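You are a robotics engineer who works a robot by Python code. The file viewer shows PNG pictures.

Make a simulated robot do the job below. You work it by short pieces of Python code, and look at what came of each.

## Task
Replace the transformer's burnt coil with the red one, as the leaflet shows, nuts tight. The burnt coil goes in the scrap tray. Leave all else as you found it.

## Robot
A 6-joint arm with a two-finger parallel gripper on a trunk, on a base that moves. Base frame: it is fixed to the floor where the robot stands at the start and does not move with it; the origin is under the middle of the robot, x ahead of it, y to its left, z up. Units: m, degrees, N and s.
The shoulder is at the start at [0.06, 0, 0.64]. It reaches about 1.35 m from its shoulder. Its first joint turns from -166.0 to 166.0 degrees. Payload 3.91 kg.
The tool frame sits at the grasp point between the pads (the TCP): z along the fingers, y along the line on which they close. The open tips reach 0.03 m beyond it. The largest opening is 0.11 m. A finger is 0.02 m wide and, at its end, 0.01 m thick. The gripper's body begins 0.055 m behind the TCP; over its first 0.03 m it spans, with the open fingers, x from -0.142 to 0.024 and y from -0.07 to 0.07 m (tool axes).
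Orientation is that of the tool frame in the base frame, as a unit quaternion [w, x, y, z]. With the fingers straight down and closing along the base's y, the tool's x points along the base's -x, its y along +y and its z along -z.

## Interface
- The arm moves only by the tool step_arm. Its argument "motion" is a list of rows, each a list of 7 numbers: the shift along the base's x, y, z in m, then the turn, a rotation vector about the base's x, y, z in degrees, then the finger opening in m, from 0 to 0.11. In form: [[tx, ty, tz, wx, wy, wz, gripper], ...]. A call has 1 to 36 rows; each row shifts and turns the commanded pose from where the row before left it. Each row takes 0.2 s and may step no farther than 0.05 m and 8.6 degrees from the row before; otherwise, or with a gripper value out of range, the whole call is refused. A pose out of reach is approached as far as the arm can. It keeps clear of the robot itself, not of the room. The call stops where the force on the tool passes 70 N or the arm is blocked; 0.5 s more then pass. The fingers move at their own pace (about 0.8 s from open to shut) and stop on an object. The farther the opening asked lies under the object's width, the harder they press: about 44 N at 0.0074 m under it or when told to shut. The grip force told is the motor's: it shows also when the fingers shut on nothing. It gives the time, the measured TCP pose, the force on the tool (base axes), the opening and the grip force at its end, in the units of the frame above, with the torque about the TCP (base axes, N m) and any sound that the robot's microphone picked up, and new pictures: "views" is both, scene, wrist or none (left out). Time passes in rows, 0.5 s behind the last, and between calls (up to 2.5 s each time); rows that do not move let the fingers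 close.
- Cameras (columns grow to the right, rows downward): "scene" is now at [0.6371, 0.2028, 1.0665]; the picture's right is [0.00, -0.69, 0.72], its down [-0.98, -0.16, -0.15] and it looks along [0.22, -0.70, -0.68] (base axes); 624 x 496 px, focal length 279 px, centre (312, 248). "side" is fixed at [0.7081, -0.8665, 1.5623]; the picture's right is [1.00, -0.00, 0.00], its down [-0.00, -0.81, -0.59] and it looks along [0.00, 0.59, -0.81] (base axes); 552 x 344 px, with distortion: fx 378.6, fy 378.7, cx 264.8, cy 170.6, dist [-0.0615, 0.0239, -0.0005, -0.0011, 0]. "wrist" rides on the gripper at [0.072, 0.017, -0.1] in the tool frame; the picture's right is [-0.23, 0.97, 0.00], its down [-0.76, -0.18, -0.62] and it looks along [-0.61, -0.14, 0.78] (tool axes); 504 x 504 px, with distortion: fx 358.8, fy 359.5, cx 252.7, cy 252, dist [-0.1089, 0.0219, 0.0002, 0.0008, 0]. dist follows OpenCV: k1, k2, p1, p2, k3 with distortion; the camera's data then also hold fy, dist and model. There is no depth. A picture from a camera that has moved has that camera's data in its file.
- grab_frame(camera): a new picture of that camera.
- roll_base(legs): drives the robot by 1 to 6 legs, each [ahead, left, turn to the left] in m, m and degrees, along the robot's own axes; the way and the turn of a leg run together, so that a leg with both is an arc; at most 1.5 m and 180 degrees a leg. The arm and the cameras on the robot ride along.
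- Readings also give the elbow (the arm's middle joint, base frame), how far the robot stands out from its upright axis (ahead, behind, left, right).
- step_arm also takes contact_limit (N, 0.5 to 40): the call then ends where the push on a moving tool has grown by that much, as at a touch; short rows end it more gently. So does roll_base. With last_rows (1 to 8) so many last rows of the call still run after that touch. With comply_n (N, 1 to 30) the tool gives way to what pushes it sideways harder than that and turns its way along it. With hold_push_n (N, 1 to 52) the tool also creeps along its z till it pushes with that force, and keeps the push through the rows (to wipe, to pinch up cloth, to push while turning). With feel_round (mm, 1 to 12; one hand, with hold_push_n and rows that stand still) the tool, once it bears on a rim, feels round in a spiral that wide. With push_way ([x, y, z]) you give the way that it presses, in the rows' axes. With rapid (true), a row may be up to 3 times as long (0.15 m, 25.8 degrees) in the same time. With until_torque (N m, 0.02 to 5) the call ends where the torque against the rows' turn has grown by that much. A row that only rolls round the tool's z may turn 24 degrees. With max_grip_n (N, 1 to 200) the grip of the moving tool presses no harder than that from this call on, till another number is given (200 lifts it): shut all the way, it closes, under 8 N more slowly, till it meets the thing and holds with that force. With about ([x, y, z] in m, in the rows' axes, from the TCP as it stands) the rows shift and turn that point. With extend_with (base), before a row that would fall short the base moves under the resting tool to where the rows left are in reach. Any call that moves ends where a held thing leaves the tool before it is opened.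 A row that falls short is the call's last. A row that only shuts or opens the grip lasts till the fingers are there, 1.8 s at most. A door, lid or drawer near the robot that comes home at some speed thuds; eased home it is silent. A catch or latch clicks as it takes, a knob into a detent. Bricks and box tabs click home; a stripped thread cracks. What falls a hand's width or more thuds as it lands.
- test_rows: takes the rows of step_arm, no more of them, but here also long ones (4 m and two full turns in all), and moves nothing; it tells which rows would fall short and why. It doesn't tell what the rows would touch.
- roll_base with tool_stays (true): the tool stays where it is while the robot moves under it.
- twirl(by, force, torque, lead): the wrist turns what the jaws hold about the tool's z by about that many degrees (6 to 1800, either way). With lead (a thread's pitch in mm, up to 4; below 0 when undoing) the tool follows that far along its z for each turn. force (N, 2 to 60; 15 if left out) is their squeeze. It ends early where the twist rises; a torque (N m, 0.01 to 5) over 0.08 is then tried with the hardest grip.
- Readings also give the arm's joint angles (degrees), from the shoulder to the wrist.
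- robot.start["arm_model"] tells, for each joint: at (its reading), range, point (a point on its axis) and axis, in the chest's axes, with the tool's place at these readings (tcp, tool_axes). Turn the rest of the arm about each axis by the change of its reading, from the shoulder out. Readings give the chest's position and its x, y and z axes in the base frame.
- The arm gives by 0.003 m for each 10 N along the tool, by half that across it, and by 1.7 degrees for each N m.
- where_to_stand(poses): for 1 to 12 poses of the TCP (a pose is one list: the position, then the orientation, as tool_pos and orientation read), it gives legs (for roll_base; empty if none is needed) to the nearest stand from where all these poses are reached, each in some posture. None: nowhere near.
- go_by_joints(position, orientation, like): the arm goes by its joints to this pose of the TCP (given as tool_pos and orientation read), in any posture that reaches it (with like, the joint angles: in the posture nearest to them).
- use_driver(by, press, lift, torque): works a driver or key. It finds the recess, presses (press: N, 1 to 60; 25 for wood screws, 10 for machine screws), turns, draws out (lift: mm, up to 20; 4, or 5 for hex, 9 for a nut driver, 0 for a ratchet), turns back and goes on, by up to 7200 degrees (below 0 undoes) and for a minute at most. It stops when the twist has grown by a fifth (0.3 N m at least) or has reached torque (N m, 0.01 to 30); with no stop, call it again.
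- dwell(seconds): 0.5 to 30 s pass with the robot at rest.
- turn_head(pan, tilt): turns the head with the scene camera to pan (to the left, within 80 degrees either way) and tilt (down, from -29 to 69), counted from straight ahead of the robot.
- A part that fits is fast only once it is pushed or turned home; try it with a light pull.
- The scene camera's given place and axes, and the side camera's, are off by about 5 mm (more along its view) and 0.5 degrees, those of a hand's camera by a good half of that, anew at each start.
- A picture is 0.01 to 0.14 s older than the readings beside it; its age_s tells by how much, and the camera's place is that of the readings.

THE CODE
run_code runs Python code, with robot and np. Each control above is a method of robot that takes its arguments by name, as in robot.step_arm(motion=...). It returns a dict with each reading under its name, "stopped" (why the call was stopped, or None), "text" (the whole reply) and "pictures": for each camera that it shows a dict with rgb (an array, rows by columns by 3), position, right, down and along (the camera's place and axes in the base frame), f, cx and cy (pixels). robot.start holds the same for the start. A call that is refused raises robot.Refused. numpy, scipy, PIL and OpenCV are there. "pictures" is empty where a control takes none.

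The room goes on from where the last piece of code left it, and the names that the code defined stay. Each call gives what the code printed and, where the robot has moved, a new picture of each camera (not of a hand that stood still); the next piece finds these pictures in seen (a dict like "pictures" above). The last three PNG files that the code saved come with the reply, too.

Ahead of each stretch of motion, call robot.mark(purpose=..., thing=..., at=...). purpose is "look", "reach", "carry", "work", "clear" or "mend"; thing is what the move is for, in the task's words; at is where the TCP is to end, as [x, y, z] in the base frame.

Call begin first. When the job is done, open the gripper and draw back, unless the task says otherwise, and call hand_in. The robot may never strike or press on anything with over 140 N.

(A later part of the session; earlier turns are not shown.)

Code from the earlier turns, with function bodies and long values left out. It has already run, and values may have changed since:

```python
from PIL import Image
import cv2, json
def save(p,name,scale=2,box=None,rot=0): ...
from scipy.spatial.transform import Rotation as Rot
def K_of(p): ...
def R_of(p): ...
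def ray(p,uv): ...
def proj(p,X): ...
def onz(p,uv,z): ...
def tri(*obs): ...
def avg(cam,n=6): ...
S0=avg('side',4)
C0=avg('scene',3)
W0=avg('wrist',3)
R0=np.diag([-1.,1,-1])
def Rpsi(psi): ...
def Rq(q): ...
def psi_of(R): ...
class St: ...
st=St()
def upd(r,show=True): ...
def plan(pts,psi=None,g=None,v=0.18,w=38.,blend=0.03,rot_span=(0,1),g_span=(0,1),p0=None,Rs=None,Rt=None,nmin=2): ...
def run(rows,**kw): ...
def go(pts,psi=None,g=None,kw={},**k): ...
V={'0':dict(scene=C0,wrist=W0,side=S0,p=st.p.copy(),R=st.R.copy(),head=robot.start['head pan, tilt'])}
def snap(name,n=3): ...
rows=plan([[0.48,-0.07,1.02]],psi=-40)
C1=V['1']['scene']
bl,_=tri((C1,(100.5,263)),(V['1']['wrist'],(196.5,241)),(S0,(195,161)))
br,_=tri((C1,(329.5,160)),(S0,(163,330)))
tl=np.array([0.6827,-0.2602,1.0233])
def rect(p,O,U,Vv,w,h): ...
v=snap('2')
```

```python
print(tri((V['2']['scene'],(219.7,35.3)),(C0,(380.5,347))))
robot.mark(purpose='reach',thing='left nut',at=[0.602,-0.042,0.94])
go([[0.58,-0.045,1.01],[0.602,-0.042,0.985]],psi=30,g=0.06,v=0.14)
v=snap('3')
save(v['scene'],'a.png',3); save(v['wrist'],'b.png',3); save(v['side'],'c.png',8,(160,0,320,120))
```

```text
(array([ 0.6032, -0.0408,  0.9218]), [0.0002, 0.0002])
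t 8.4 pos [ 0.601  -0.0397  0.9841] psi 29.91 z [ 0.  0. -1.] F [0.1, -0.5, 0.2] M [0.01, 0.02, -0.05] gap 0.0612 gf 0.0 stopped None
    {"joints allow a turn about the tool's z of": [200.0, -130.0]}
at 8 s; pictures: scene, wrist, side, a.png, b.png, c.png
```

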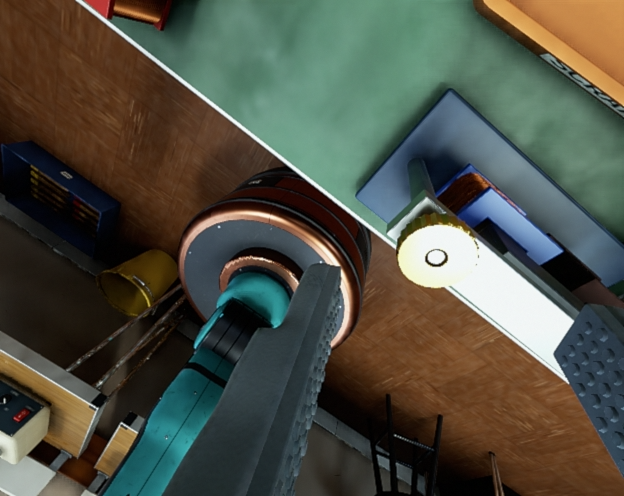

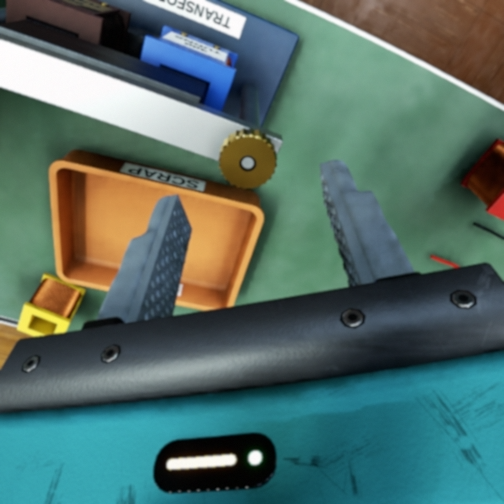

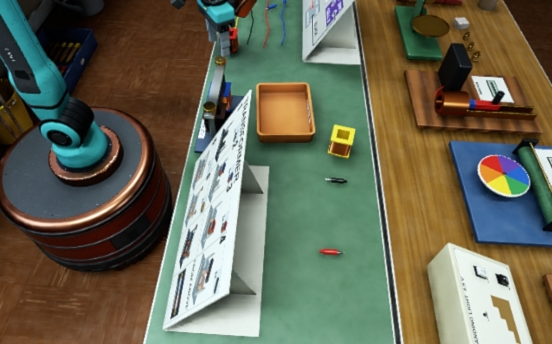

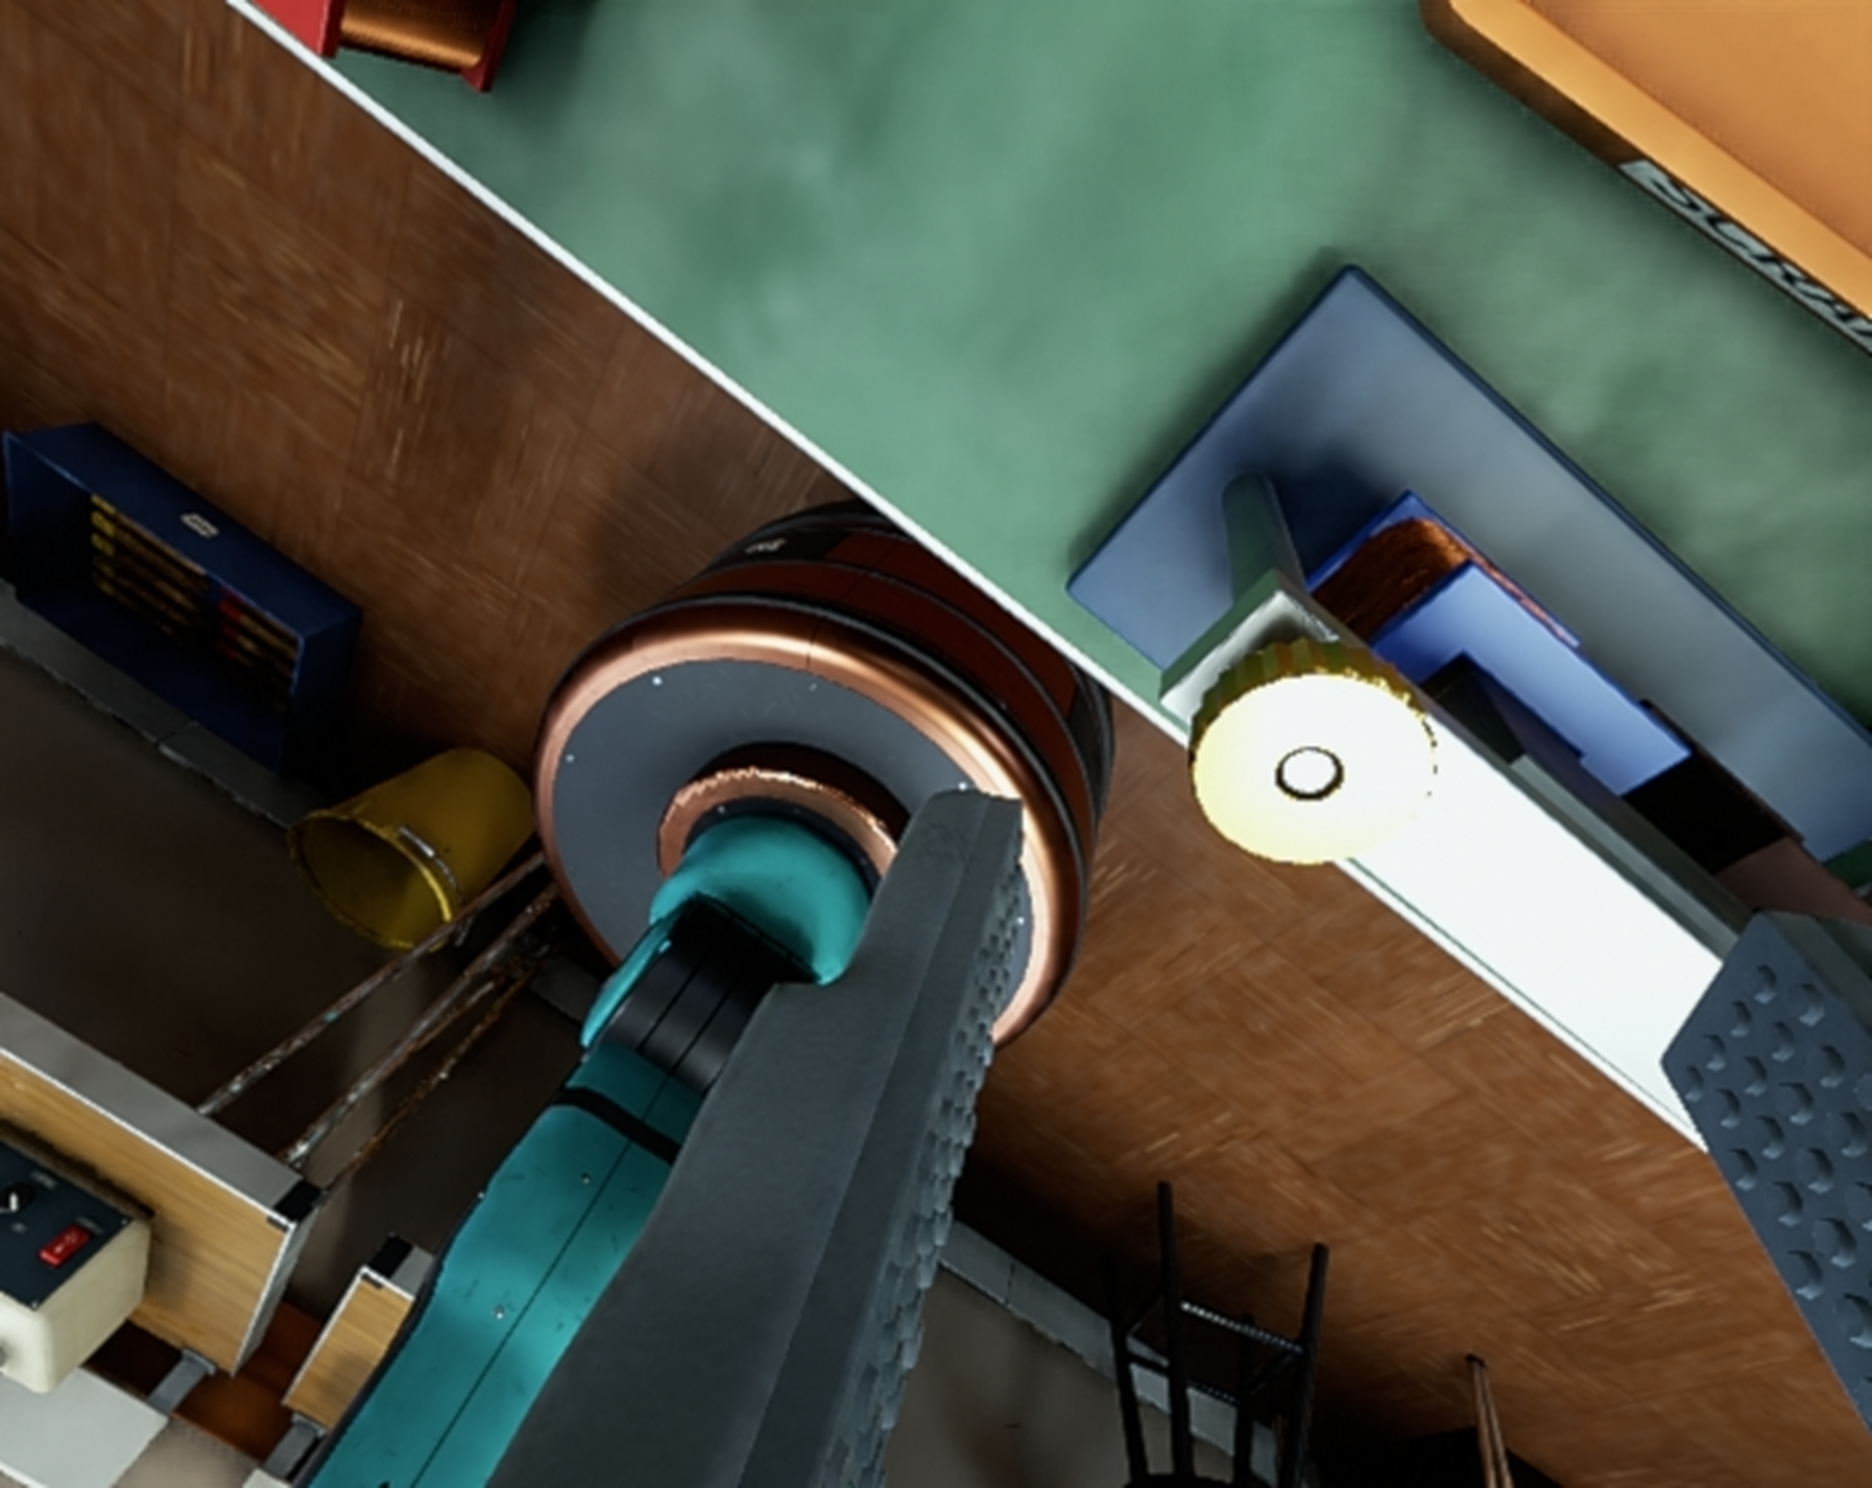

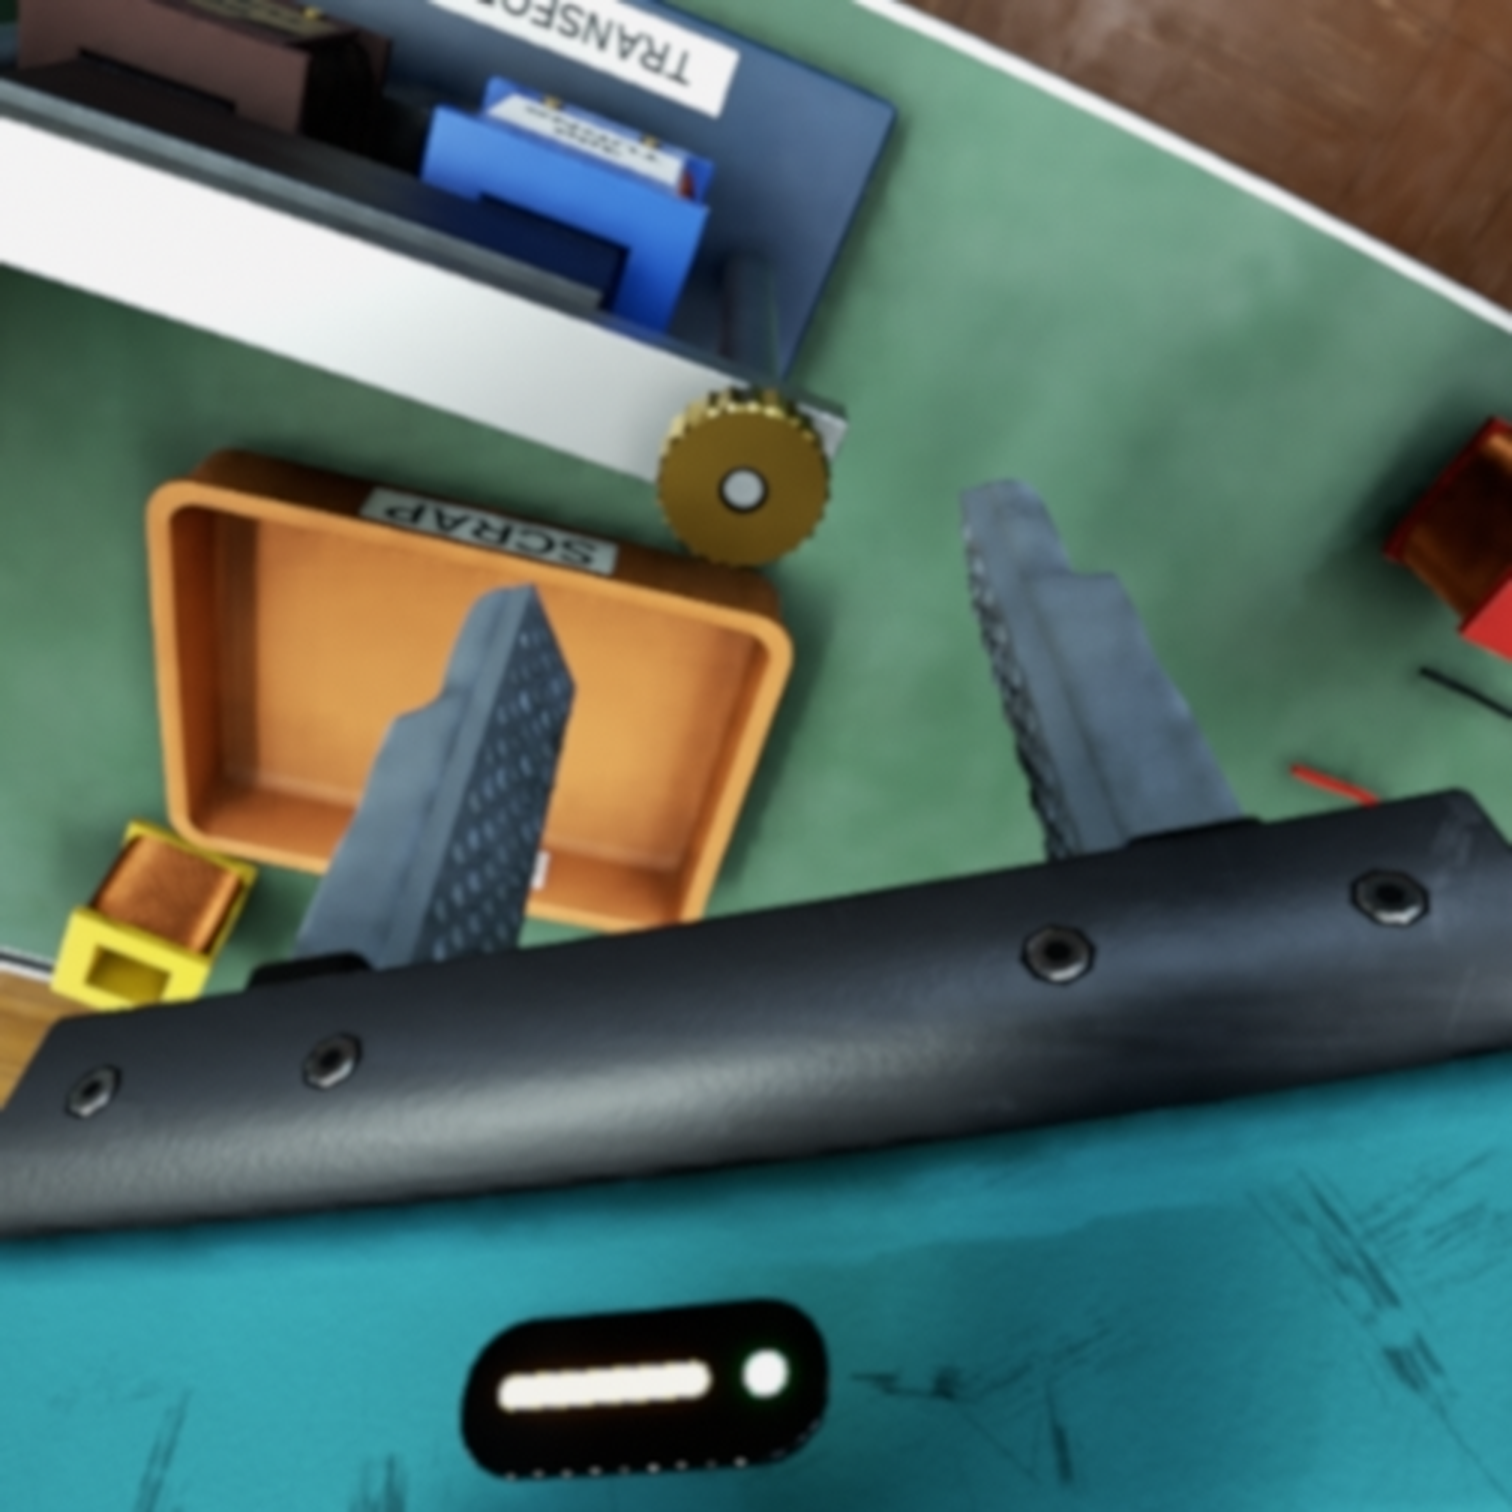

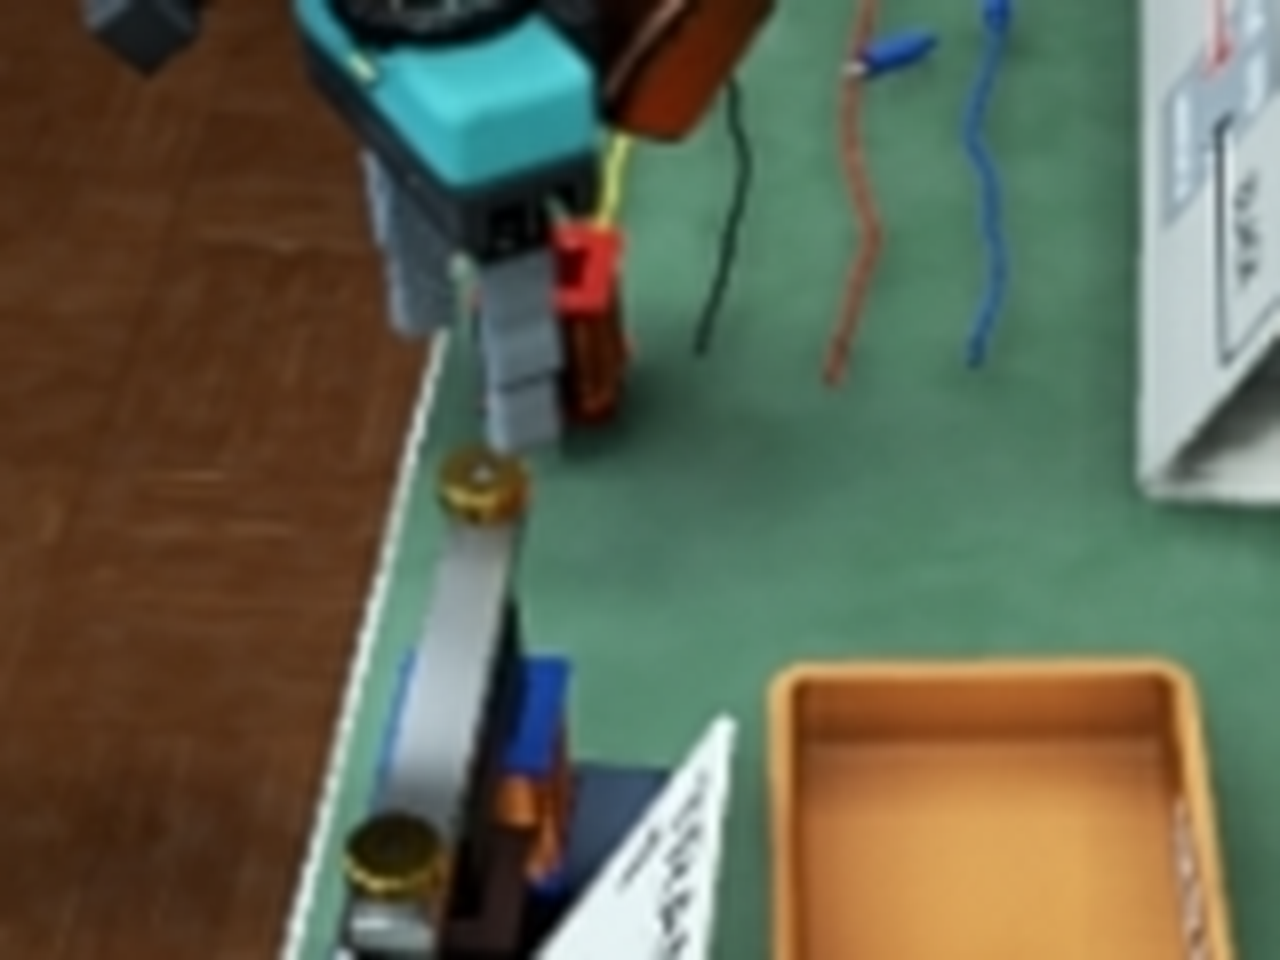

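```python
from scipy.optimize import least_squares
OBS=[]
def add(view,cam,scale,org=(0,0),**pts):
    for k,uv in pts.items(): OBS.append((view,cam,k,np.array(uv)/scale+np.array(org)))
add('0','scene',6,(245,270),studL=(815,465),studR=(1213,465),PFL=(160,143),PNL=(103,682),LabNL=(270,655),LabFL=(276,571),LabNR=(632,616),BTFL=(582,286),BTNL=(576,589),BTFR=(742,301),BTNR=(744,578),BBFL=(388,282),BarFL=(668,373),BarNL=(668,532),BarBFL=(622,368),BarBNL=(619,526),PNR=(712,617),KTFR=(920,325),KTNR=(923,560))
add('0','scene',2.5,leafTL=(1334,681),leafTR=(1394,752),YT=(925,388),RTFR=(46,803),foot=(919,658),foot2=(338,248))
add('0','wrist',2,RTNR=(408,375),RTNL=(530,364),RTFL=(542,462),RTFR=(429,475),PNL=(25,391),PFL=(111,537),redw=(513,537))
add('1','wrist',3,PNL=(1034,248),PNR=(617,677),LabNL=(944,357),LabFL=(975,388),LabNR=(690,613),BTNL=(1052,505),BTNR=(905,637),leafBL=(591,727),KTNL=(838,690),KTNR=(727,793))
add('1','scene',2.5,PNR=(170,721),leafBL=(252,658),leafBR=(824,400))
add('2','scene',3,studL=(659,107),PNL=(968,385),LabNL=(1081,293),LabFL=(1052,238),BTNL=(964,217),BarNL=(698,254),BarBNL=(722,254),RTFR=(401,601),RTNR=(493,714),RTNL=(424,764),RTFL=(331,662),redw=(301,413),blackw=(384,549),bluew=(167,306))
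add('3','scene',3,studL=(1309,772),PFL=(1350,267),PNL=(1069,590),BTFL=(1470,563),BTFR=(1690,753),BBFL=(1410,491),BarFL=(1282,590),BarNL=(1162,699),BarBFL=(1274,567))
add('3','wrist',3,studL=(743,489),PNL=(895,108),LabNL=(739,52),LabFL=(720,117),BTNL=(708,208),BTNR=(437,108),BarNL=(848,424),blackw=(1421,670),redw=(1291,769),KTNL=(309,47),YT=(128,975))
add('0','side',8,(180,15),studL=(322,354),studR=(232,727),redw=(670,265),bluew=(814,245),blackw=(540,236),PNR=(114,1090),leafTL=(568,594),BTFL=(407,538),KTFR=(357,830))
add('0','side',3,leafTR=(690,882),leafBR=(490,990),leafBL=(586,485),YT=(1029,403),foot=(807,499),foot2=(907,185))
FOB=[('3','scene',-1,1,(1021,799)),('3','scene',-1,-1,(1757,912)),('3','scene',1,-1,(1662,1062)),('3','wrist',1,-1,(533,584)),('3','wrist',-1,-1,(577,688)),('3','wrist',1,1,(961,494)),('1','wrist',1,-1,(383,619)),('1','wrist',-1,-1,(434,712)),('1','wrist',1,1,(1138,453)),('2','scene',-1,1,(785,772)),('2','scene',1,1,(798,912))]
CAL={c:np.zeros(6) for c in ('scene','wrist','side')}
def cor(p,e):
    R=R_of(p); q=dict(p); q['position']=np.array(p['position'])+R@e[:3]
    R2=R@Rot.from_rotvec(e[3:]).as_matrix(); q['right'],q['down'],q['along']=R2.T; return q
def cam(view,c): return cor(V[view][c],CAL[c])
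def BA(usef=True,verbose=True):
    global PT,FG
    names=sorted({o[2] for o in OBS if sum(q[2]==o[2] for q in OBS)>1})
    X0=np.array([tri(*[(V[o[0]][o[1]],o[3]) for o in OBS if o[2]==n])[0] for n in names])
    ob=[o for o in OBS if o[2] in names]
    keys=sorted({(o[0],o[1]) for o in ob}|{(o[0],o[1]) for o in FOB})
    sig=np.r_[[.004,.004,.007],[.008]*3,[.0025,.0025,.004],[.005]*3,[.004,.004,.007],[.008]*3]
    def res(x):
        e=dict(scene=x[:6],wrist=x[6:12],side=x[12:18]); fg=x[18:21]; X=x[21:].reshape(-1,3)
        cs={k:cor(V[k[0]][k[1]],e[k[1]]) for k in keys}
        out=np.zeros((len(ob),2))
        for k in keys:
            idx=[i for i,o in enumerate(ob) if (o[0],o[1])==k]
            if idx: out[idx]=proj(cs[k],X[[names.index(ob[i][2]) for i in idx]])-np.array([ob[i][3] for i in idx])
        fo=[proj(cs[(vw,c)],V[vw]['p']+V[vw]['R']@np.array([sx*fg[0],sy*(V[vw]['gap']/2+fg[1]),fg[2]]))[0]-np.array(uv)/3 for vw,c,sx,sy,uv in FOB]
        return np.r_[out.ravel()/0.6,np.ravel(fo)/1.2*usef,x[:18]/sig,(fg-[.01,0,.03])/.002]
    s=least_squares(res,np.r_[np.zeros(18),.01,0,.03,X0.ravel()],loss='soft_l1',f_scale=1.5,x_scale=0.001)
    x=s.x; CAL.update(scene=x[:6],wrist=x[6:12],side=x[12:18]); FG=x[18:21]
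    PT=dict(zip(names,x[21:].reshape(-1,3)))
    sd=np.sqrt(np.diag(np.linalg.inv(s.jac.T@s.jac)))
    for i,c in enumerate(CAL): print(c,CAL[c][:3]*1000,np.degrees(CAL[c][3:]),'sd',sd[6*i:6*i+3]*1000)
    print('finger',FG)
    rr=s.fun[:2*len(ob)].reshape(-1,2)*0.6; print('rms',np.sqrt((rr**2).mean()),'finger res',np.round(s.fun[2*len(ob):2*len(ob)+2*len(FOB)]*1.2,1))
    for o,q in zip(ob,rr):
        if np.linalg.norm(q)>1.3: print('  big',o[:3],q)
    if verbose:
        for i,n in enumerate(names): print(n,PT[n],np.round(sd[21+3*i:24+3*i]*1000,1))
BA(False,False); print(PT['studL']); BA()
```

```text
scene [ 1.0866  1.7827 -1.5975] [ 0.1383  0.227  -0.2338] sd [0.423  0.4616 0.3161]
wrist [  0.4101   4.1569 -11.8304] [ 0.2687  0.1163 -0.0523] sd [0.619  0.7029 0.529 ]
side [-3.4477  0.6138  7.3328] [-0.2241  0.615   0.201 ] sd [2.9984 3.0021 3.978 ]
finger [0.01 0.   0.03]
rms 0.385295061619539 finger res [ 0. -0. -0. -0. -0. -0.  0. -0.  0. -0. -0. -0.  0. -0.  0. -0. -0. -0.
  0. -0.  0. -0.]
  big ('0', 'wrist', 'RTFR') [ 1.5479 -0.5715]
  big ('1', 'wrist', 'KTNL') [ 1.4092 -0.5084]
  big ('2', 'scene', 'RTFR') [-1.3539 -1.0093]
[ 0.6015 -0.0422  0.9245]
scene [ 1.0596  2.2271 -1.4116] [ 0.1846  0.266  -0.1244] sd [0.3452 0.4174 0.3021]
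wrist [  0.087    3.5538 -12.3296] [0.1835 0.1119 0.0032] sd [0.4246 0.5399 0.4937]
side [-4.9379  0.6682  6.7069] [-0.2496  0.6912  0.1895] sd [3.1968 3.0102 3.9837]
finger [0.0097 0.0014 0.0264]
rms 0.4054501600201057 finger res [-4.1  1.6 -0.8  1.3 -2.9  1.9 -0.3 -2.3 -0.7 -1.5  2.9 -3.3 -2.7  0.7
 -2.6  3.1 -0.5  2.3  2.8 -1.9  3.  -1.6]
  big ('0', 'scene', 'BTNL') [0.2621 1.3081]
  big ('0', 'wrist', 'RTFR') [ 1.7436 -0.5719]
  big ('2', 'scene', 'RTFR') [-1.4613 -1.1445]
BBFL [ 0.627  -0.0653  0.8086] [0.4 0.9 1.8]
BTFL [ 0.6267 -0.0642  0.8627] [0.3 0.7 1.2]
BTFR [ 0.622  -0.1213  0.8621] [0.5 1.8 2. ]
BTNL [ 0.5712 -0.0594  0.8634] [0.4 0.3 0.8]
BTNR [ 0.5672 -0.1152  0.8638] [0.4 0.5 0.9]
BarBFL [ 0.6145 -0.0281  0.898 ] [0.4 0.5 1. ]
BarBNL [ 0.5906 -0.0254  0.8983] [0.4 0.4 0.6]
BarFL [ 0.6143 -0.0287  0.9065] [0.4 0.5 0.9]
BarNL [ 0.5909 -0.0259  0.9072] [0.3 0.3 0.5]
KTFR [ 0.6154 -0.2     0.8634] [0.9 1.8 1.1]
KTNL [ 0.5621 -0.1395  0.8676] [0.7 1.1 2.6]
KTNR [ 0.5608 -0.1964  0.8625] [0.7 1.2 1.2]
LabFL [ 0.5645 -0.0621  0.7778] [0.4 0.4 1.1]
LabNL [ 0.548  -0.0608  0.7786] [0.4 0.4 1.2]
LabNR [ 0.5372 -0.1906  0.7796] [0.7 1.3 1.6]
PFL [ 0.6561 -0.0269  0.7768] [0.4 0.6 1.2]
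PNL [ 0.5492 -0.0178  0.7758] [0.3 0.3 0.7]
PNR [ 0.5312 -0.2338  0.7766] [0.5 0.5 1.2]
RTFL [0.6318 0.2537 0.8188] [0.7 0.6 1. ]
RTFR [0.6277 0.1987 0.8175] [0.6 0.4 1.3]
RTNL [0.5779 0.259  0.8195] [0.6 0.6 1. ]
RTNR [0.5717 0.2041 0.8192] [0.6 0.6 1. ]
YT [ 0.92   -0.2145  0.8192] [1.4 1.  1.3]
blackw [0.6641 0.2471 0.7622] [1.8 4.4 4.3]
bluew [0.7809 0.2323 0.7676] [2.6 3.7 3.3]
foot [ 0.7281 -0.2772  0.766 ] [1.2 1.8 1.5]
foot2 [0.8465 0.1501 0.7663] [1.6 0.7 2.2]
leafBL [ 0.5373 -0.2652  0.7718] [0.5 0.7 1.6]
leafBR [ 0.511  -0.683   0.7715] [1.2 2.4 2. ]
leafTL [ 0.6858 -0.2736  1.0267] [0.9 2.4 0.8]
leafTR [ 0.6601 -0.693   1.0261] [1.5 2.4 1.5]
redw [0.7188 0.2197 0.7677] [0.7 0.7 1.1]
studL [ 0.6011 -0.0424  0.9245] [0.3 0.3 0.5]
studR [ 0.5856 -0.2169  0.9246] [0.8 1.9 0.9]
at 8 s; pictures: none, as the robot has not moved
```

```python
for k in V:
    print(k,[ (V[k]['R'].T@(V[k][c]['position']-V[k]['p'])) for c in ('wrist','scene')])
go([[0.6012,-0.0423,0.939]],g=0.042,v=0.08)
v=snap('4')
def mk(p,pts,name,scale=3,box=None):
    from PIL import ImageDraw
    im=Image.fromarray(np.clip(p['rgb'],0,255).astype(np.uint8)); o=np.zeros(2)
    if box: im=im.crop(box); o=np.array(box[:2])
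    im=im.resize((int(im.width*scale),int(im.height*scale)),Image.LANCZOS); d=ImageDraw.Draw(im)
    if len(pts):
        for u in (proj(p,pts)-o)*scale: d.ellipse([u[0]-2,u[1]-2,u[0]+2,u[1]+2],fill=(255,0,255))
    im.save(name)
def circ(c,r,z,n=24): return [[c[0]+r*np.cos(a),c[1]+r*np.sin(a),z] for a in np.linspace(0,2*np.pi,n,endpoint=False)]
pts=[PT['studL']]+circ(PT['studL'],0.016,0.9235)
mk(cam('4','scene'),pts,'a.png',3); mk(cam('4','wrist'),pts,'b.png',5,(100,80,400,330))
```

```text
0 [array([ 0.073 ,  0.0177, -0.1006]), array([-0.1287, -0.0611, -0.0703])]
1 [array([ 0.073 ,  0.0174, -0.0999]), array([-0.1285, -0.0605, -0.0701])]
2 [array([ 0.073 ,  0.0174, -0.0999]), array([-0.0574,  0.025 , -0.0396])]
3 [array([ 0.0715,  0.0161, -0.1005]), array([-0.0591,  0.0233, -0.0407])]
t 10.0 pos [ 0.6019 -0.0416  0.9399] psi 29.91 z [ 0.0014  0.0024 -1.    ] F [-0.4, -1.3, 1.2] M [0.03, 0.01, 0.0] gap 0.0428 gf 0.1 stopped None
    {"joints allow a turn about the tool's z of": [200.0, -130.0]}
at 10 s; pictures: scene, wrist, side, a.png, b.png
```

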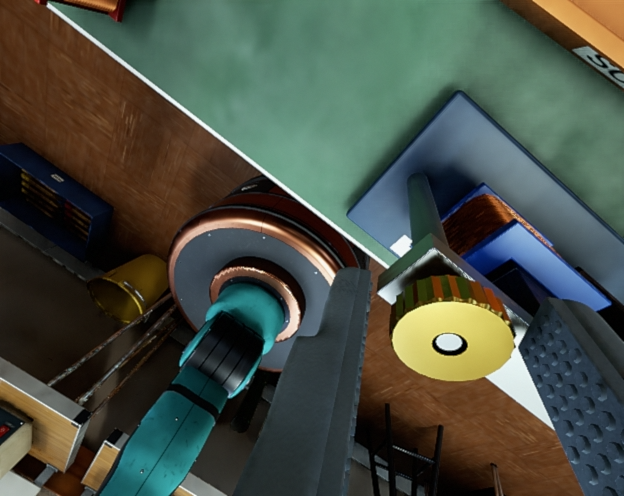

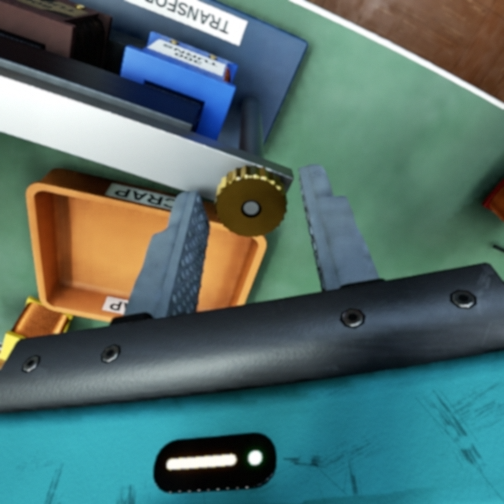

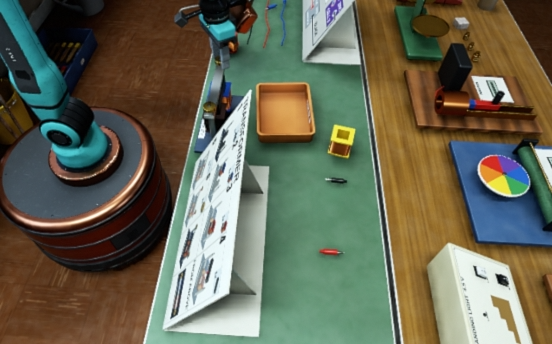

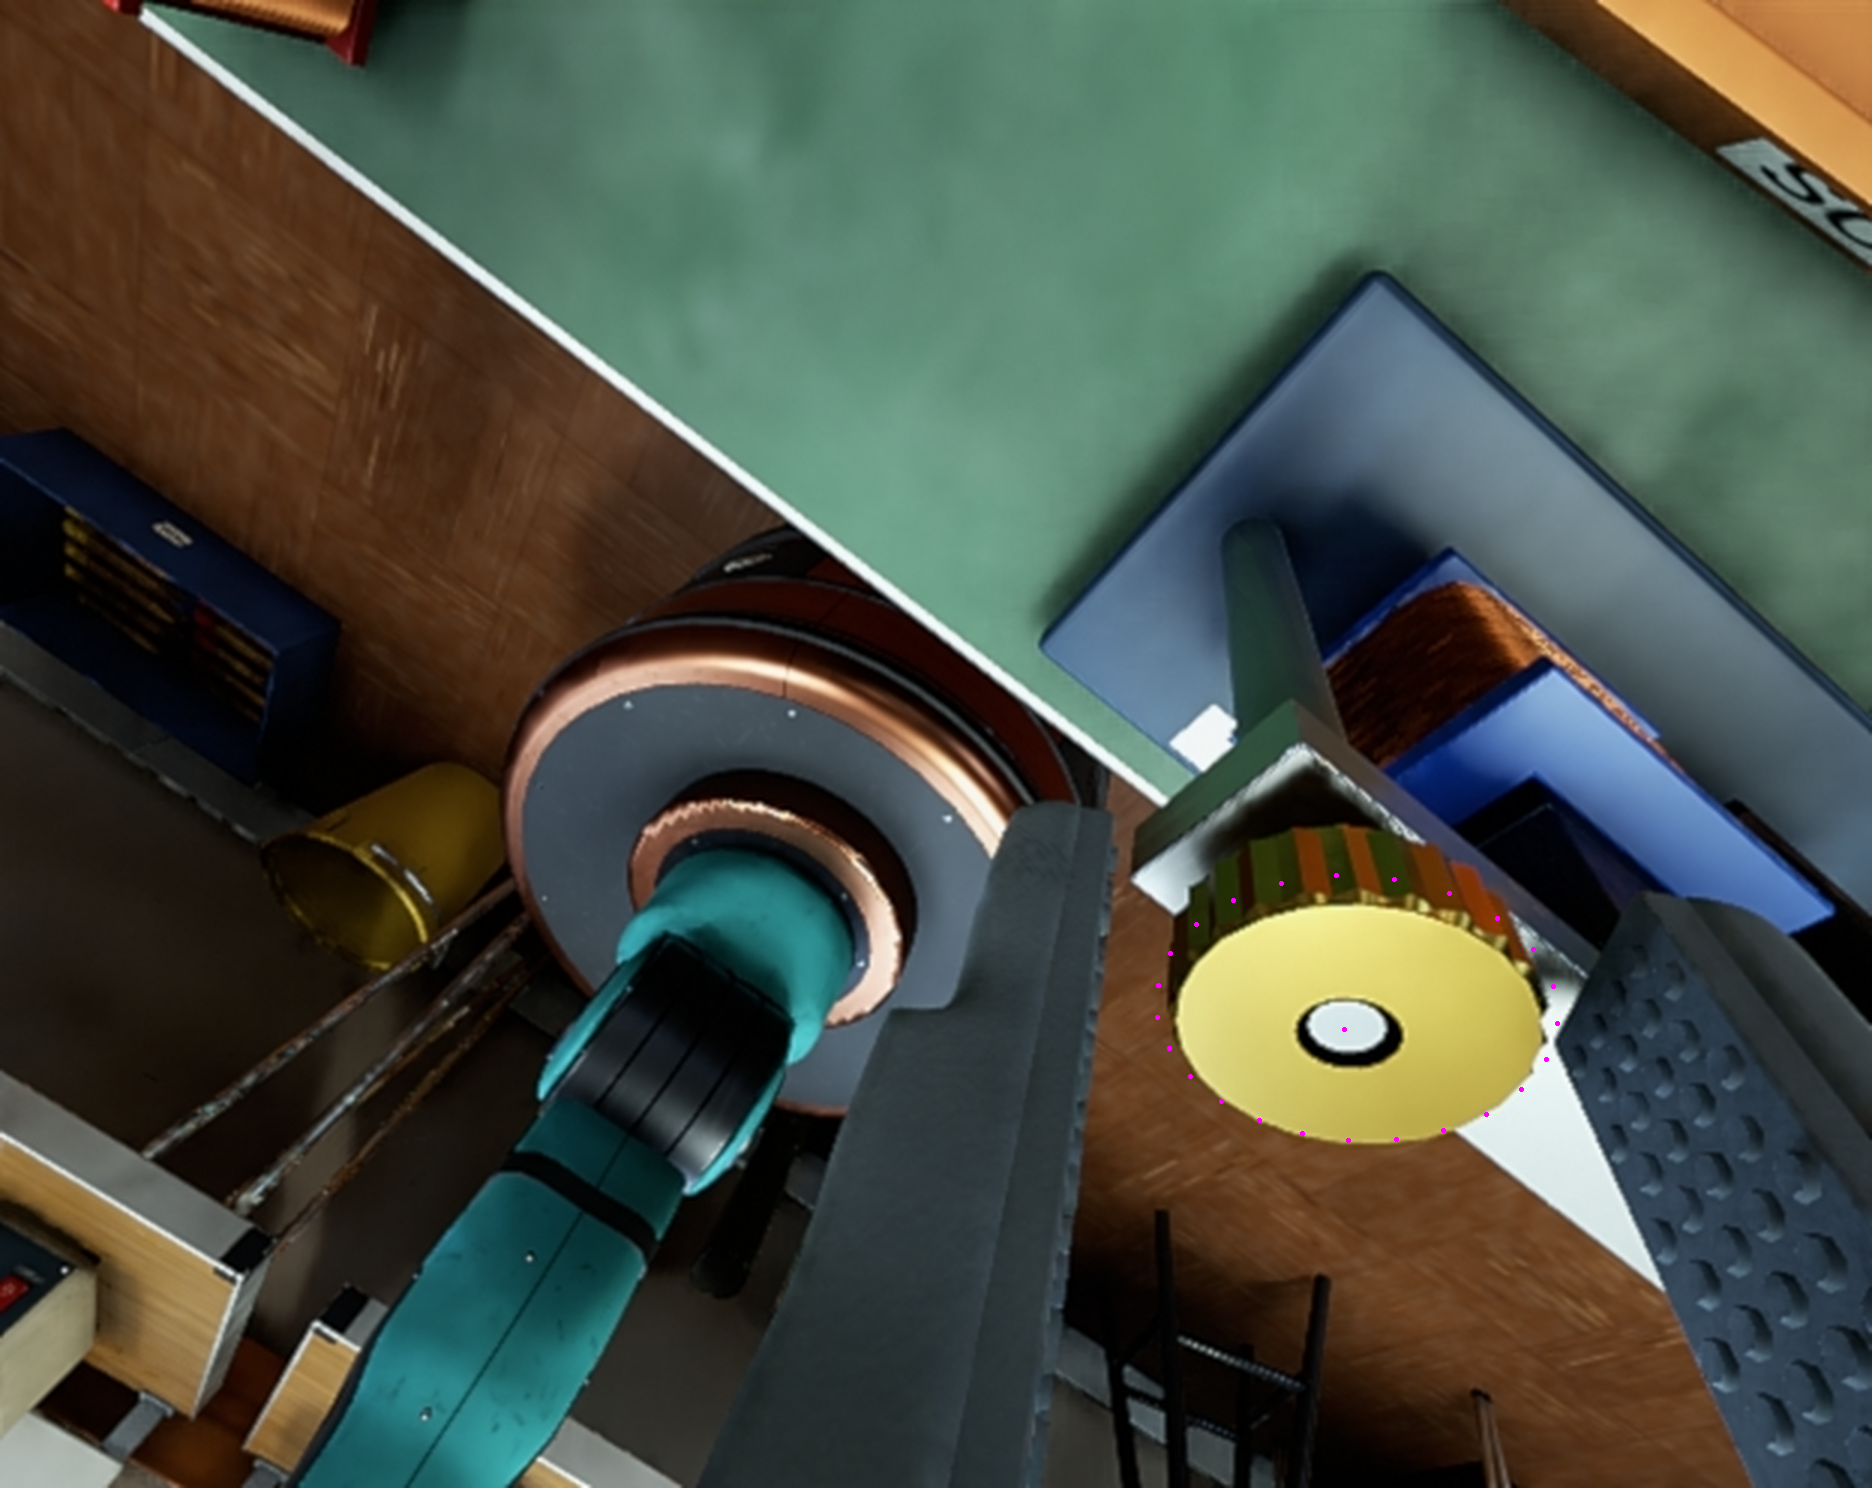

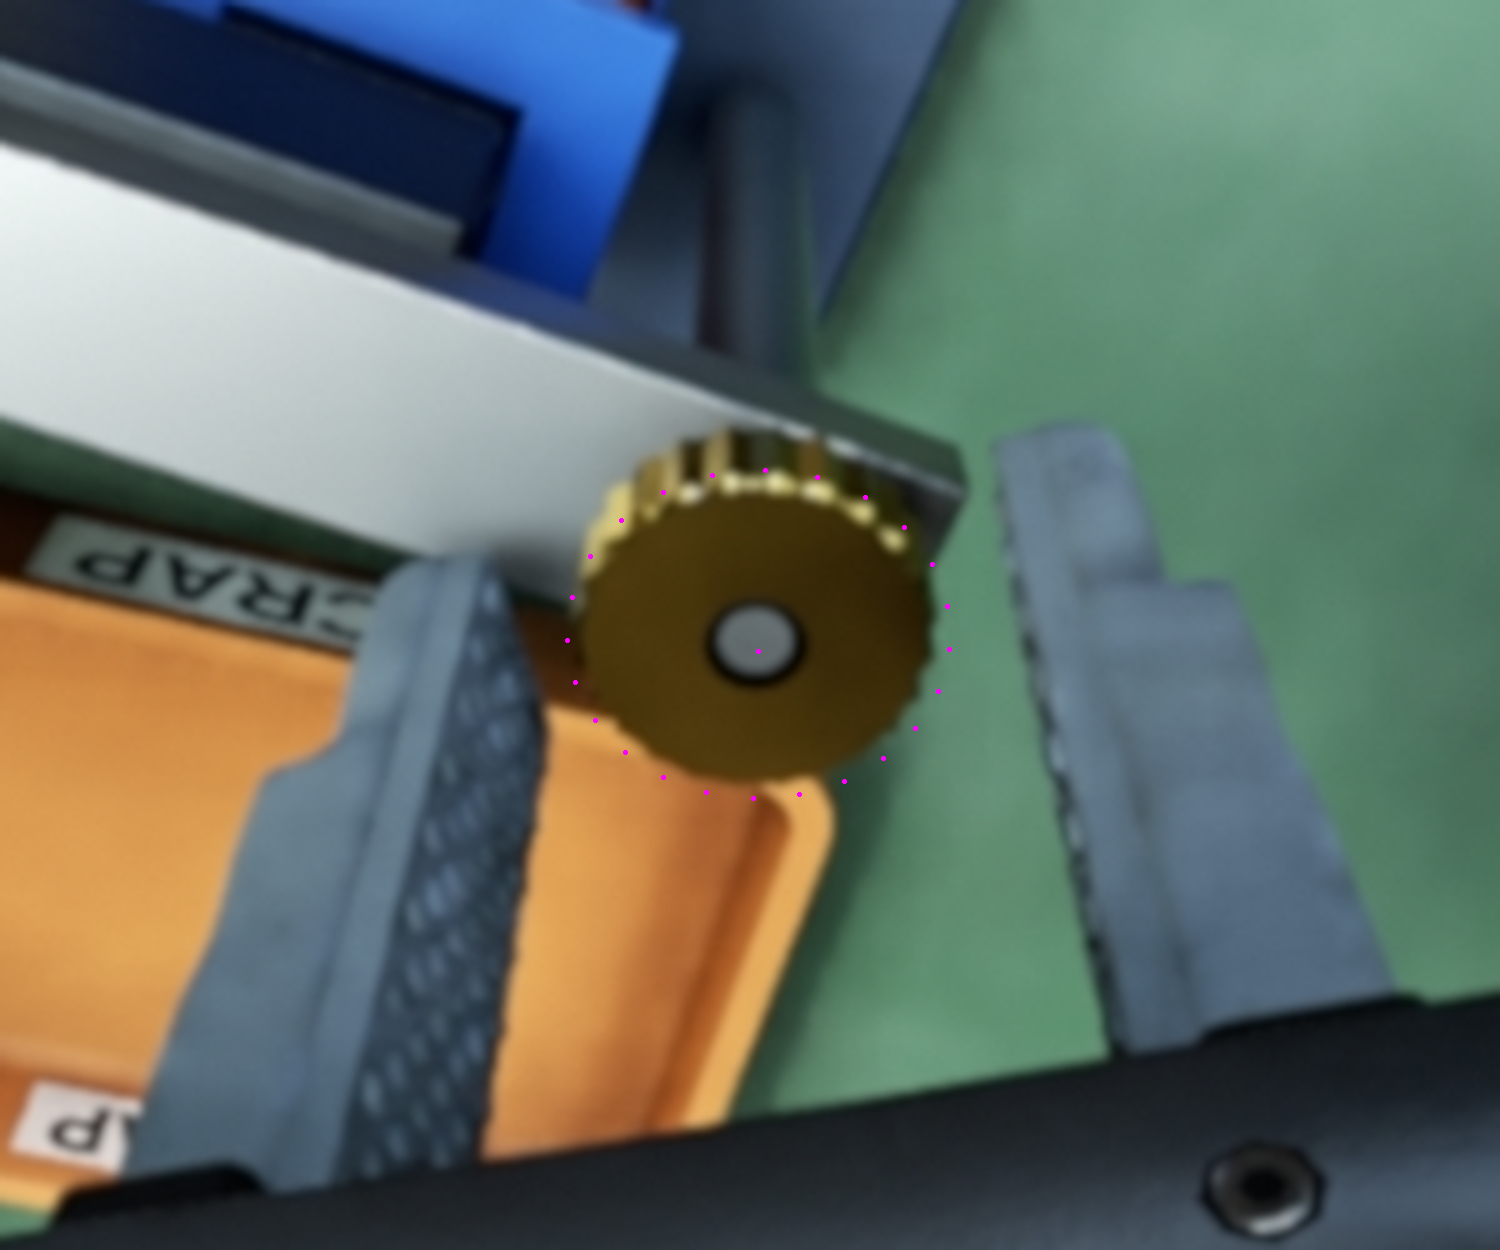

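```python
MS=[(V[k]['p'],V[k]['R'],np.array(V[k]['wrist']['position']),R_of(V[k]['wrist'])) for k in ('0','1','3','4')]
def mount():
    Rm=Rot.from_matrix([m[1].T@m[3] for m in MS]).mean().as_matrix()
    offs=np.array([(m[3]@Rm.T).T@(m[2]-m[0]) for m in MS])
    off=(offs.sum(0)+5*np.array([0.072,0.017,-0.1]))/(len(offs)+5)
    return Rm,off
def toolpose(w):
    Rm,off=mount(); R=R_of(w)@Rm.T; return np.array(w['position'])-R@off,R
def fine(show=True):
    w=robot.grab_frame(camera='wrist')['pictures']['wrist']
    m=(np.array(st.r['tool_pos']),Rq(st.r['orientation']),np.array(w['position']),R_of(w))
    if np.linalg.norm(m[0]-MS[-1][0])>1e-6: MS.append(m)
    st.p,st.R=toolpose(w)
    if show: print('   fine',st.p,'psi %.2f'%psi_of(st.R),st.R[:,2])
def refit():
    for k in V: V[k]['p'],V[k]['R']=toolpose(V[k]['wrist'])
refit(); print(mount())
for k in V: print(k,V[k]['p'],psi_of(V[k]['R']),V[k]['R'][:,2],V[k]['R'].T@(V[k]['scene']['position']-V[k]['p']))
add('4','scene',3,studL=(1347,1026),PFL=(1378,276),PNL=(1042,646),BTFL=(1547,663),BTFR=(1835,911),BBFL=(1451,550),BarFL=(1301,744),BarNL=(1133,879),BarBFL=(1293,700),LabNL=(1169,743),LabFL=(1216,703))
add('4','wrist',5,(100,80),studL=(755,640),BTNL=(678,40),BarNL=(967,490),BarBNL=(957,446))
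FOB+= [('4','scene',-1,1,(1112,813)),('4','scene',-1,-1,(1645,893)),('4','scene',1,-1,(1557,1042)),('4','wrist',1,1,((993/5+100)*3,(440/5+80)*3)),('4','wrist',1,-1,((492/5+100)*3,(556/5+80)*3)),('4','wrist',-1,-1,((549/5+100)*3,(725/5+80)*3))]
BA(); fine()
X,e=tri((cam('4','scene'),(1347/3,1026/3)),(cam('4','wrist'),(251,208))); print(X,e,st.R.T@(X-st.p))
```

```text
(array([[-0.2276, -0.7621, -0.6061],
       [ 0.9737, -0.178 , -0.1419],
       [ 0.0003, -0.6225,  0.7826]]), array([ 0.0723,  0.0169, -0.1001]))
0 [0.5076 0.264  0.9967] 0.0027249210055433587 [-0.0004 -0.0026 -1.    ] [-0.1295 -0.0614 -0.0697]
1 [ 0.4788 -0.071   1.0207] -40.09949374992764 [ 0.0011  0.0005 -1.    ] [-0.1291 -0.0611 -0.0703]
2 [ 0.4788 -0.071   1.0207] -40.10054921727411 [ 0.0008  0.0005 -1.    ] [-0.0581  0.0244 -0.0398]
3 [ 0.6019 -0.0401  0.9843] 29.921438995007335 [-0.0018 -0.0011 -1.    ] [-0.0584  0.0242 -0.0406]
4 [ 0.6014 -0.0424  0.9401] 29.971081698903717 [ 0.0024  0.0048 -1.    ] [-0.0594  0.024  -0.0401]
scene [ 1.173   2.1939 -1.3635] [ 0.1949  0.2676 -0.0475] sd [0.2449 0.3233 0.2755]
wrist [  0.0249   3.6559 -12.1069] [0.2165 0.0909 0.014 ] sd [0.2943 0.413  0.4519]
side [-6.1056  0.9138  6.3629] [-0.2672  0.7644  0.171 ] sd [3.3006 3.0221 4.0043]
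finger [0.0095 0.001  0.0269]
rms 0.45771237333485343 finger res [-0.5  0.9  1.5 -0.3 -0.2 -0.2 -0.5 -1.  -1.2 -1.   0.6 -1.6 -0.7 -1.3
 -1.   0.7  0.1  0.4  2.7 -0.6  2.9 -1.7 -1.2  4.1 -4.8  3.5 -2.8  2.9
  0.5 -0.4 -1.5 -1.9 -0.  -0.4]
  big ('0', 'scene', 'BTNL') [0.2507 1.3494]
  big ('0', 'wrist', 'RTFR') [ 1.9867 -0.5563]
  big ('1', 'wrist', 'KTNL') [ 1.22   -0.4715]
  big ('2', 'scene', 'studL') [ 1.151  -1.1938]
  big ('2', 'scene', 'BarNL') [ 0.4859 -1.3285]
  big ('2', 'scene', 'RTFR') [-1.461  -1.1997]
  big ('4', 'wrist', 'BarNL') [-0.1535  1.411 ]
BBFL [ 0.6269 -0.0655  0.8085] [0.3 0.8 1.8]
BTFL [ 0.6267 -0.0644  0.8623] [0.3 0.7 1.1]
BTFR [ 0.622  -0.1209  0.863 ] [0.3 1.5 1.5]
BTNL [ 0.5711 -0.0597  0.8631] [0.3 0.2 0.8]
BTNR [ 0.5673 -0.1154  0.8636] [0.4 0.5 0.9]
BarBFL [ 0.6145 -0.0282  0.8983] [0.4 0.5 1. ]
BarBNL [ 0.5904 -0.0261  0.8978] [0.3 0.3 0.6]
BarFL [ 0.6142 -0.0285  0.9069] [0.3 0.5 0.9]
BarNL [ 0.5907 -0.0263  0.9071] [0.2 0.2 0.4]
KTFR [ 0.6153 -0.2005  0.8631] [0.9 1.7 1.1]
KTNL [ 0.5623 -0.1397  0.867 ] [0.7 1.1 2.7]
KTNR [ 0.5607 -0.1966  0.8623] [0.6 1.1 1.2]
LabFL [ 0.5646 -0.0625  0.7776] [0.3 0.4 0.8]
LabNL [ 0.5481 -0.0611  0.778 ] [0.3 0.3 0.8]
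LabNR [ 0.5371 -0.1908  0.7792] [0.6 1.2 1.6]
PFL [ 0.6561 -0.0274  0.7763] [0.3 0.4 1.2]
PNL [ 0.5493 -0.018   0.7751] [0.3 0.3 0.7]
PNR [ 0.5313 -0.2341  0.776 ] [0.5 0.5 1.1]
RTFL [0.632  0.2535 0.8184] [0.7 0.6 0.9]
RTFR [0.6279 0.1986 0.817 ] [0.6 0.4 1.3]
RTNL [0.5781 0.2588 0.8191] [0.6 0.5 0.9]
RTNR [0.5718 0.2039 0.8189] [0.6 0.6 1. ]
YT [ 0.9201 -0.2148  0.819 ] [1.5 1.  1.4]
blackw [0.6645 0.2474 0.7613] [1.8 4.4 4.3]
bluew [0.7813 0.2321 0.767 ] [2.6 3.7 3.3]
foot [ 0.7282 -0.2777  0.7657] [1.1 1.8 1.5]
foot2 [0.8471 0.1498 0.7661] [1.7 0.7 2.2]
leafBL [ 0.5374 -0.2656  0.7711] [0.5 0.7 1.6]
leafBR [ 0.5109 -0.6836  0.7715] [1.1 2.4 2. ]
leafTL [ 0.6855 -0.2742  1.0266] [0.9 2.3 0.8]
leafTR [ 0.6597 -0.6935  1.026 ] [1.5 2.4 1.4]
redw [0.719  0.2195 0.7672] [0.7 0.7 1. ]
studL [ 0.6011 -0.0428  0.924 ] [0.2 0.2 0.4]
studR [ 0.5854 -0.2173  0.9243] [0.8 1.9 0.9]
   fine [ 0.6014 -0.0424  0.9401] psi 29.97 [ 0.0024  0.0048 -1.    ]
[ 0.6008 -0.043   0.9235] [0.0001, 0.0001] [ 0.0009 -0.0003  0.0166]
at 10 s; pictures: none, as the robot has not moved
```

```python
RAW={'0':MS[0],'1':MS[1],'2':MS[1],'3':MS[2],'4':MS[3]}
for k in V:
    V[k]['p'],V[k]['R']=RAW[k][0],RAW[k][1]
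    w,s=V[k]['wrist'],V[k]['scene']
    print(k,'dist %.5f'%np.linalg.norm(w['position']-s['position']),'tool->w',Rot.from_matrix(V[k]['R'].T@R_of(w)).as_rotvec(degrees=True),'tool->s',Rot.from_matrix(V[k]['R'].T@R_of(s)).as_rotvec(degrees=True),'w->s',Rot.from_matrix(R_of(w).T@R_of(s)).as_rotvec(degrees=True))
    print('   ',V[k]['R'].T@(w['position']-V[k]['p']),V[k]['R'].T@(s['position']-V[k]['p']),R_of(s).T@(w['position']-s['position']),R_of(w).T@(w['position']-s['position']))
print(st.r['text'])
```

```text
0 dist 0.21860 tool->w [-27.1959 -34.6503  98.8345] tool->s [ 45.6286  27.0396 -89.2245] w->s [-47.2267 -25.1166 139.6938]
    [ 0.073   0.0177 -0.1006] [-0.1287 -0.0611 -0.0703] [-0.0326  0.1802 -0.1194] [ 0.0303 -0.1488 -0.1572]
1 dist 0.21802 tool->w [-27.4249 -34.464   98.7682] tool->s [ 45.6541  26.8675 -89.3738] w->s [-47.3285 -25.0663 139.5958]
    [ 0.073   0.0174 -0.0999] [-0.1285 -0.0605 -0.0701] [-0.0328  0.1799 -0.1188] [ 0.0302 -0.1488 -0.1565]
2 dist 0.14385 tool->w [-27.4096 -34.4645  98.7675] tool->s [-35.5925  12.7451 -91.1354] w->s [ 22.8271 -96.5753 135.5089]
    [ 0.073   0.0174 -0.0999] [-0.0574  0.025  -0.0396] [-0.0082  0.1428  0.0148] [-0.037  -0.0604 -0.1252]
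3 dist 0.14383 tool->w [-27.2435 -34.4124  98.7857] tool->s [-35.6965  12.8726 -91.0907] w->s [ 22.8703 -96.579  135.4801]
    [ 0.0715  0.0161 -0.1005] [-0.0591  0.0233 -0.0407] [-0.0083  0.1427  0.0158] [-0.0368 -0.0613 -0.1248]
4 dist 0.14490 tool->w [-27.5287 -34.4897  98.7375] tool->s [-35.5591  12.7192 -91.22  ] w->s [ 22.7824 -96.6121 135.4479]
    [ 0.0733  0.0163 -0.1003] [-0.0585  0.0236 -0.0405] [-0.0085  0.1438  0.016 ] [-0.0369 -0.0618 -0.1258]
time_s: 10.0
tool_pos: [0.6019, -0.0416, 0.9399]
orientation: [0.001, -0.258, 0.966, 0.001]
ft_force: [-0.4, -1.3, 1.2]
moment: [0.03, 0.01, 0.0]
finger_gap: 0.0428
finger_force: 0.1
joint angles: [4.5, -4.7, 0.0, 108.6, 0.2, 75.8, -34.6]
elbow: [0.058, 0.0006, 1.2367]
joints allow a turn about the tool's z of: [200.0, -130.0]
robot x, y, heading: [0.0008, -0.0036, -0.1]
stands out: [0.708, 0.305, 0.305, 0.305]
chest position: [0.0613, 0.0, 0.6398]
chest axes: [[1.0, 0.0, -0.0026], [0.0, 1.0, 0.0001], [0.0026, -0.0001, 1.0]]
head pan, tilt: [14.8, 30.7]
at 10 s; pictures: none, as the robot has not moved
```

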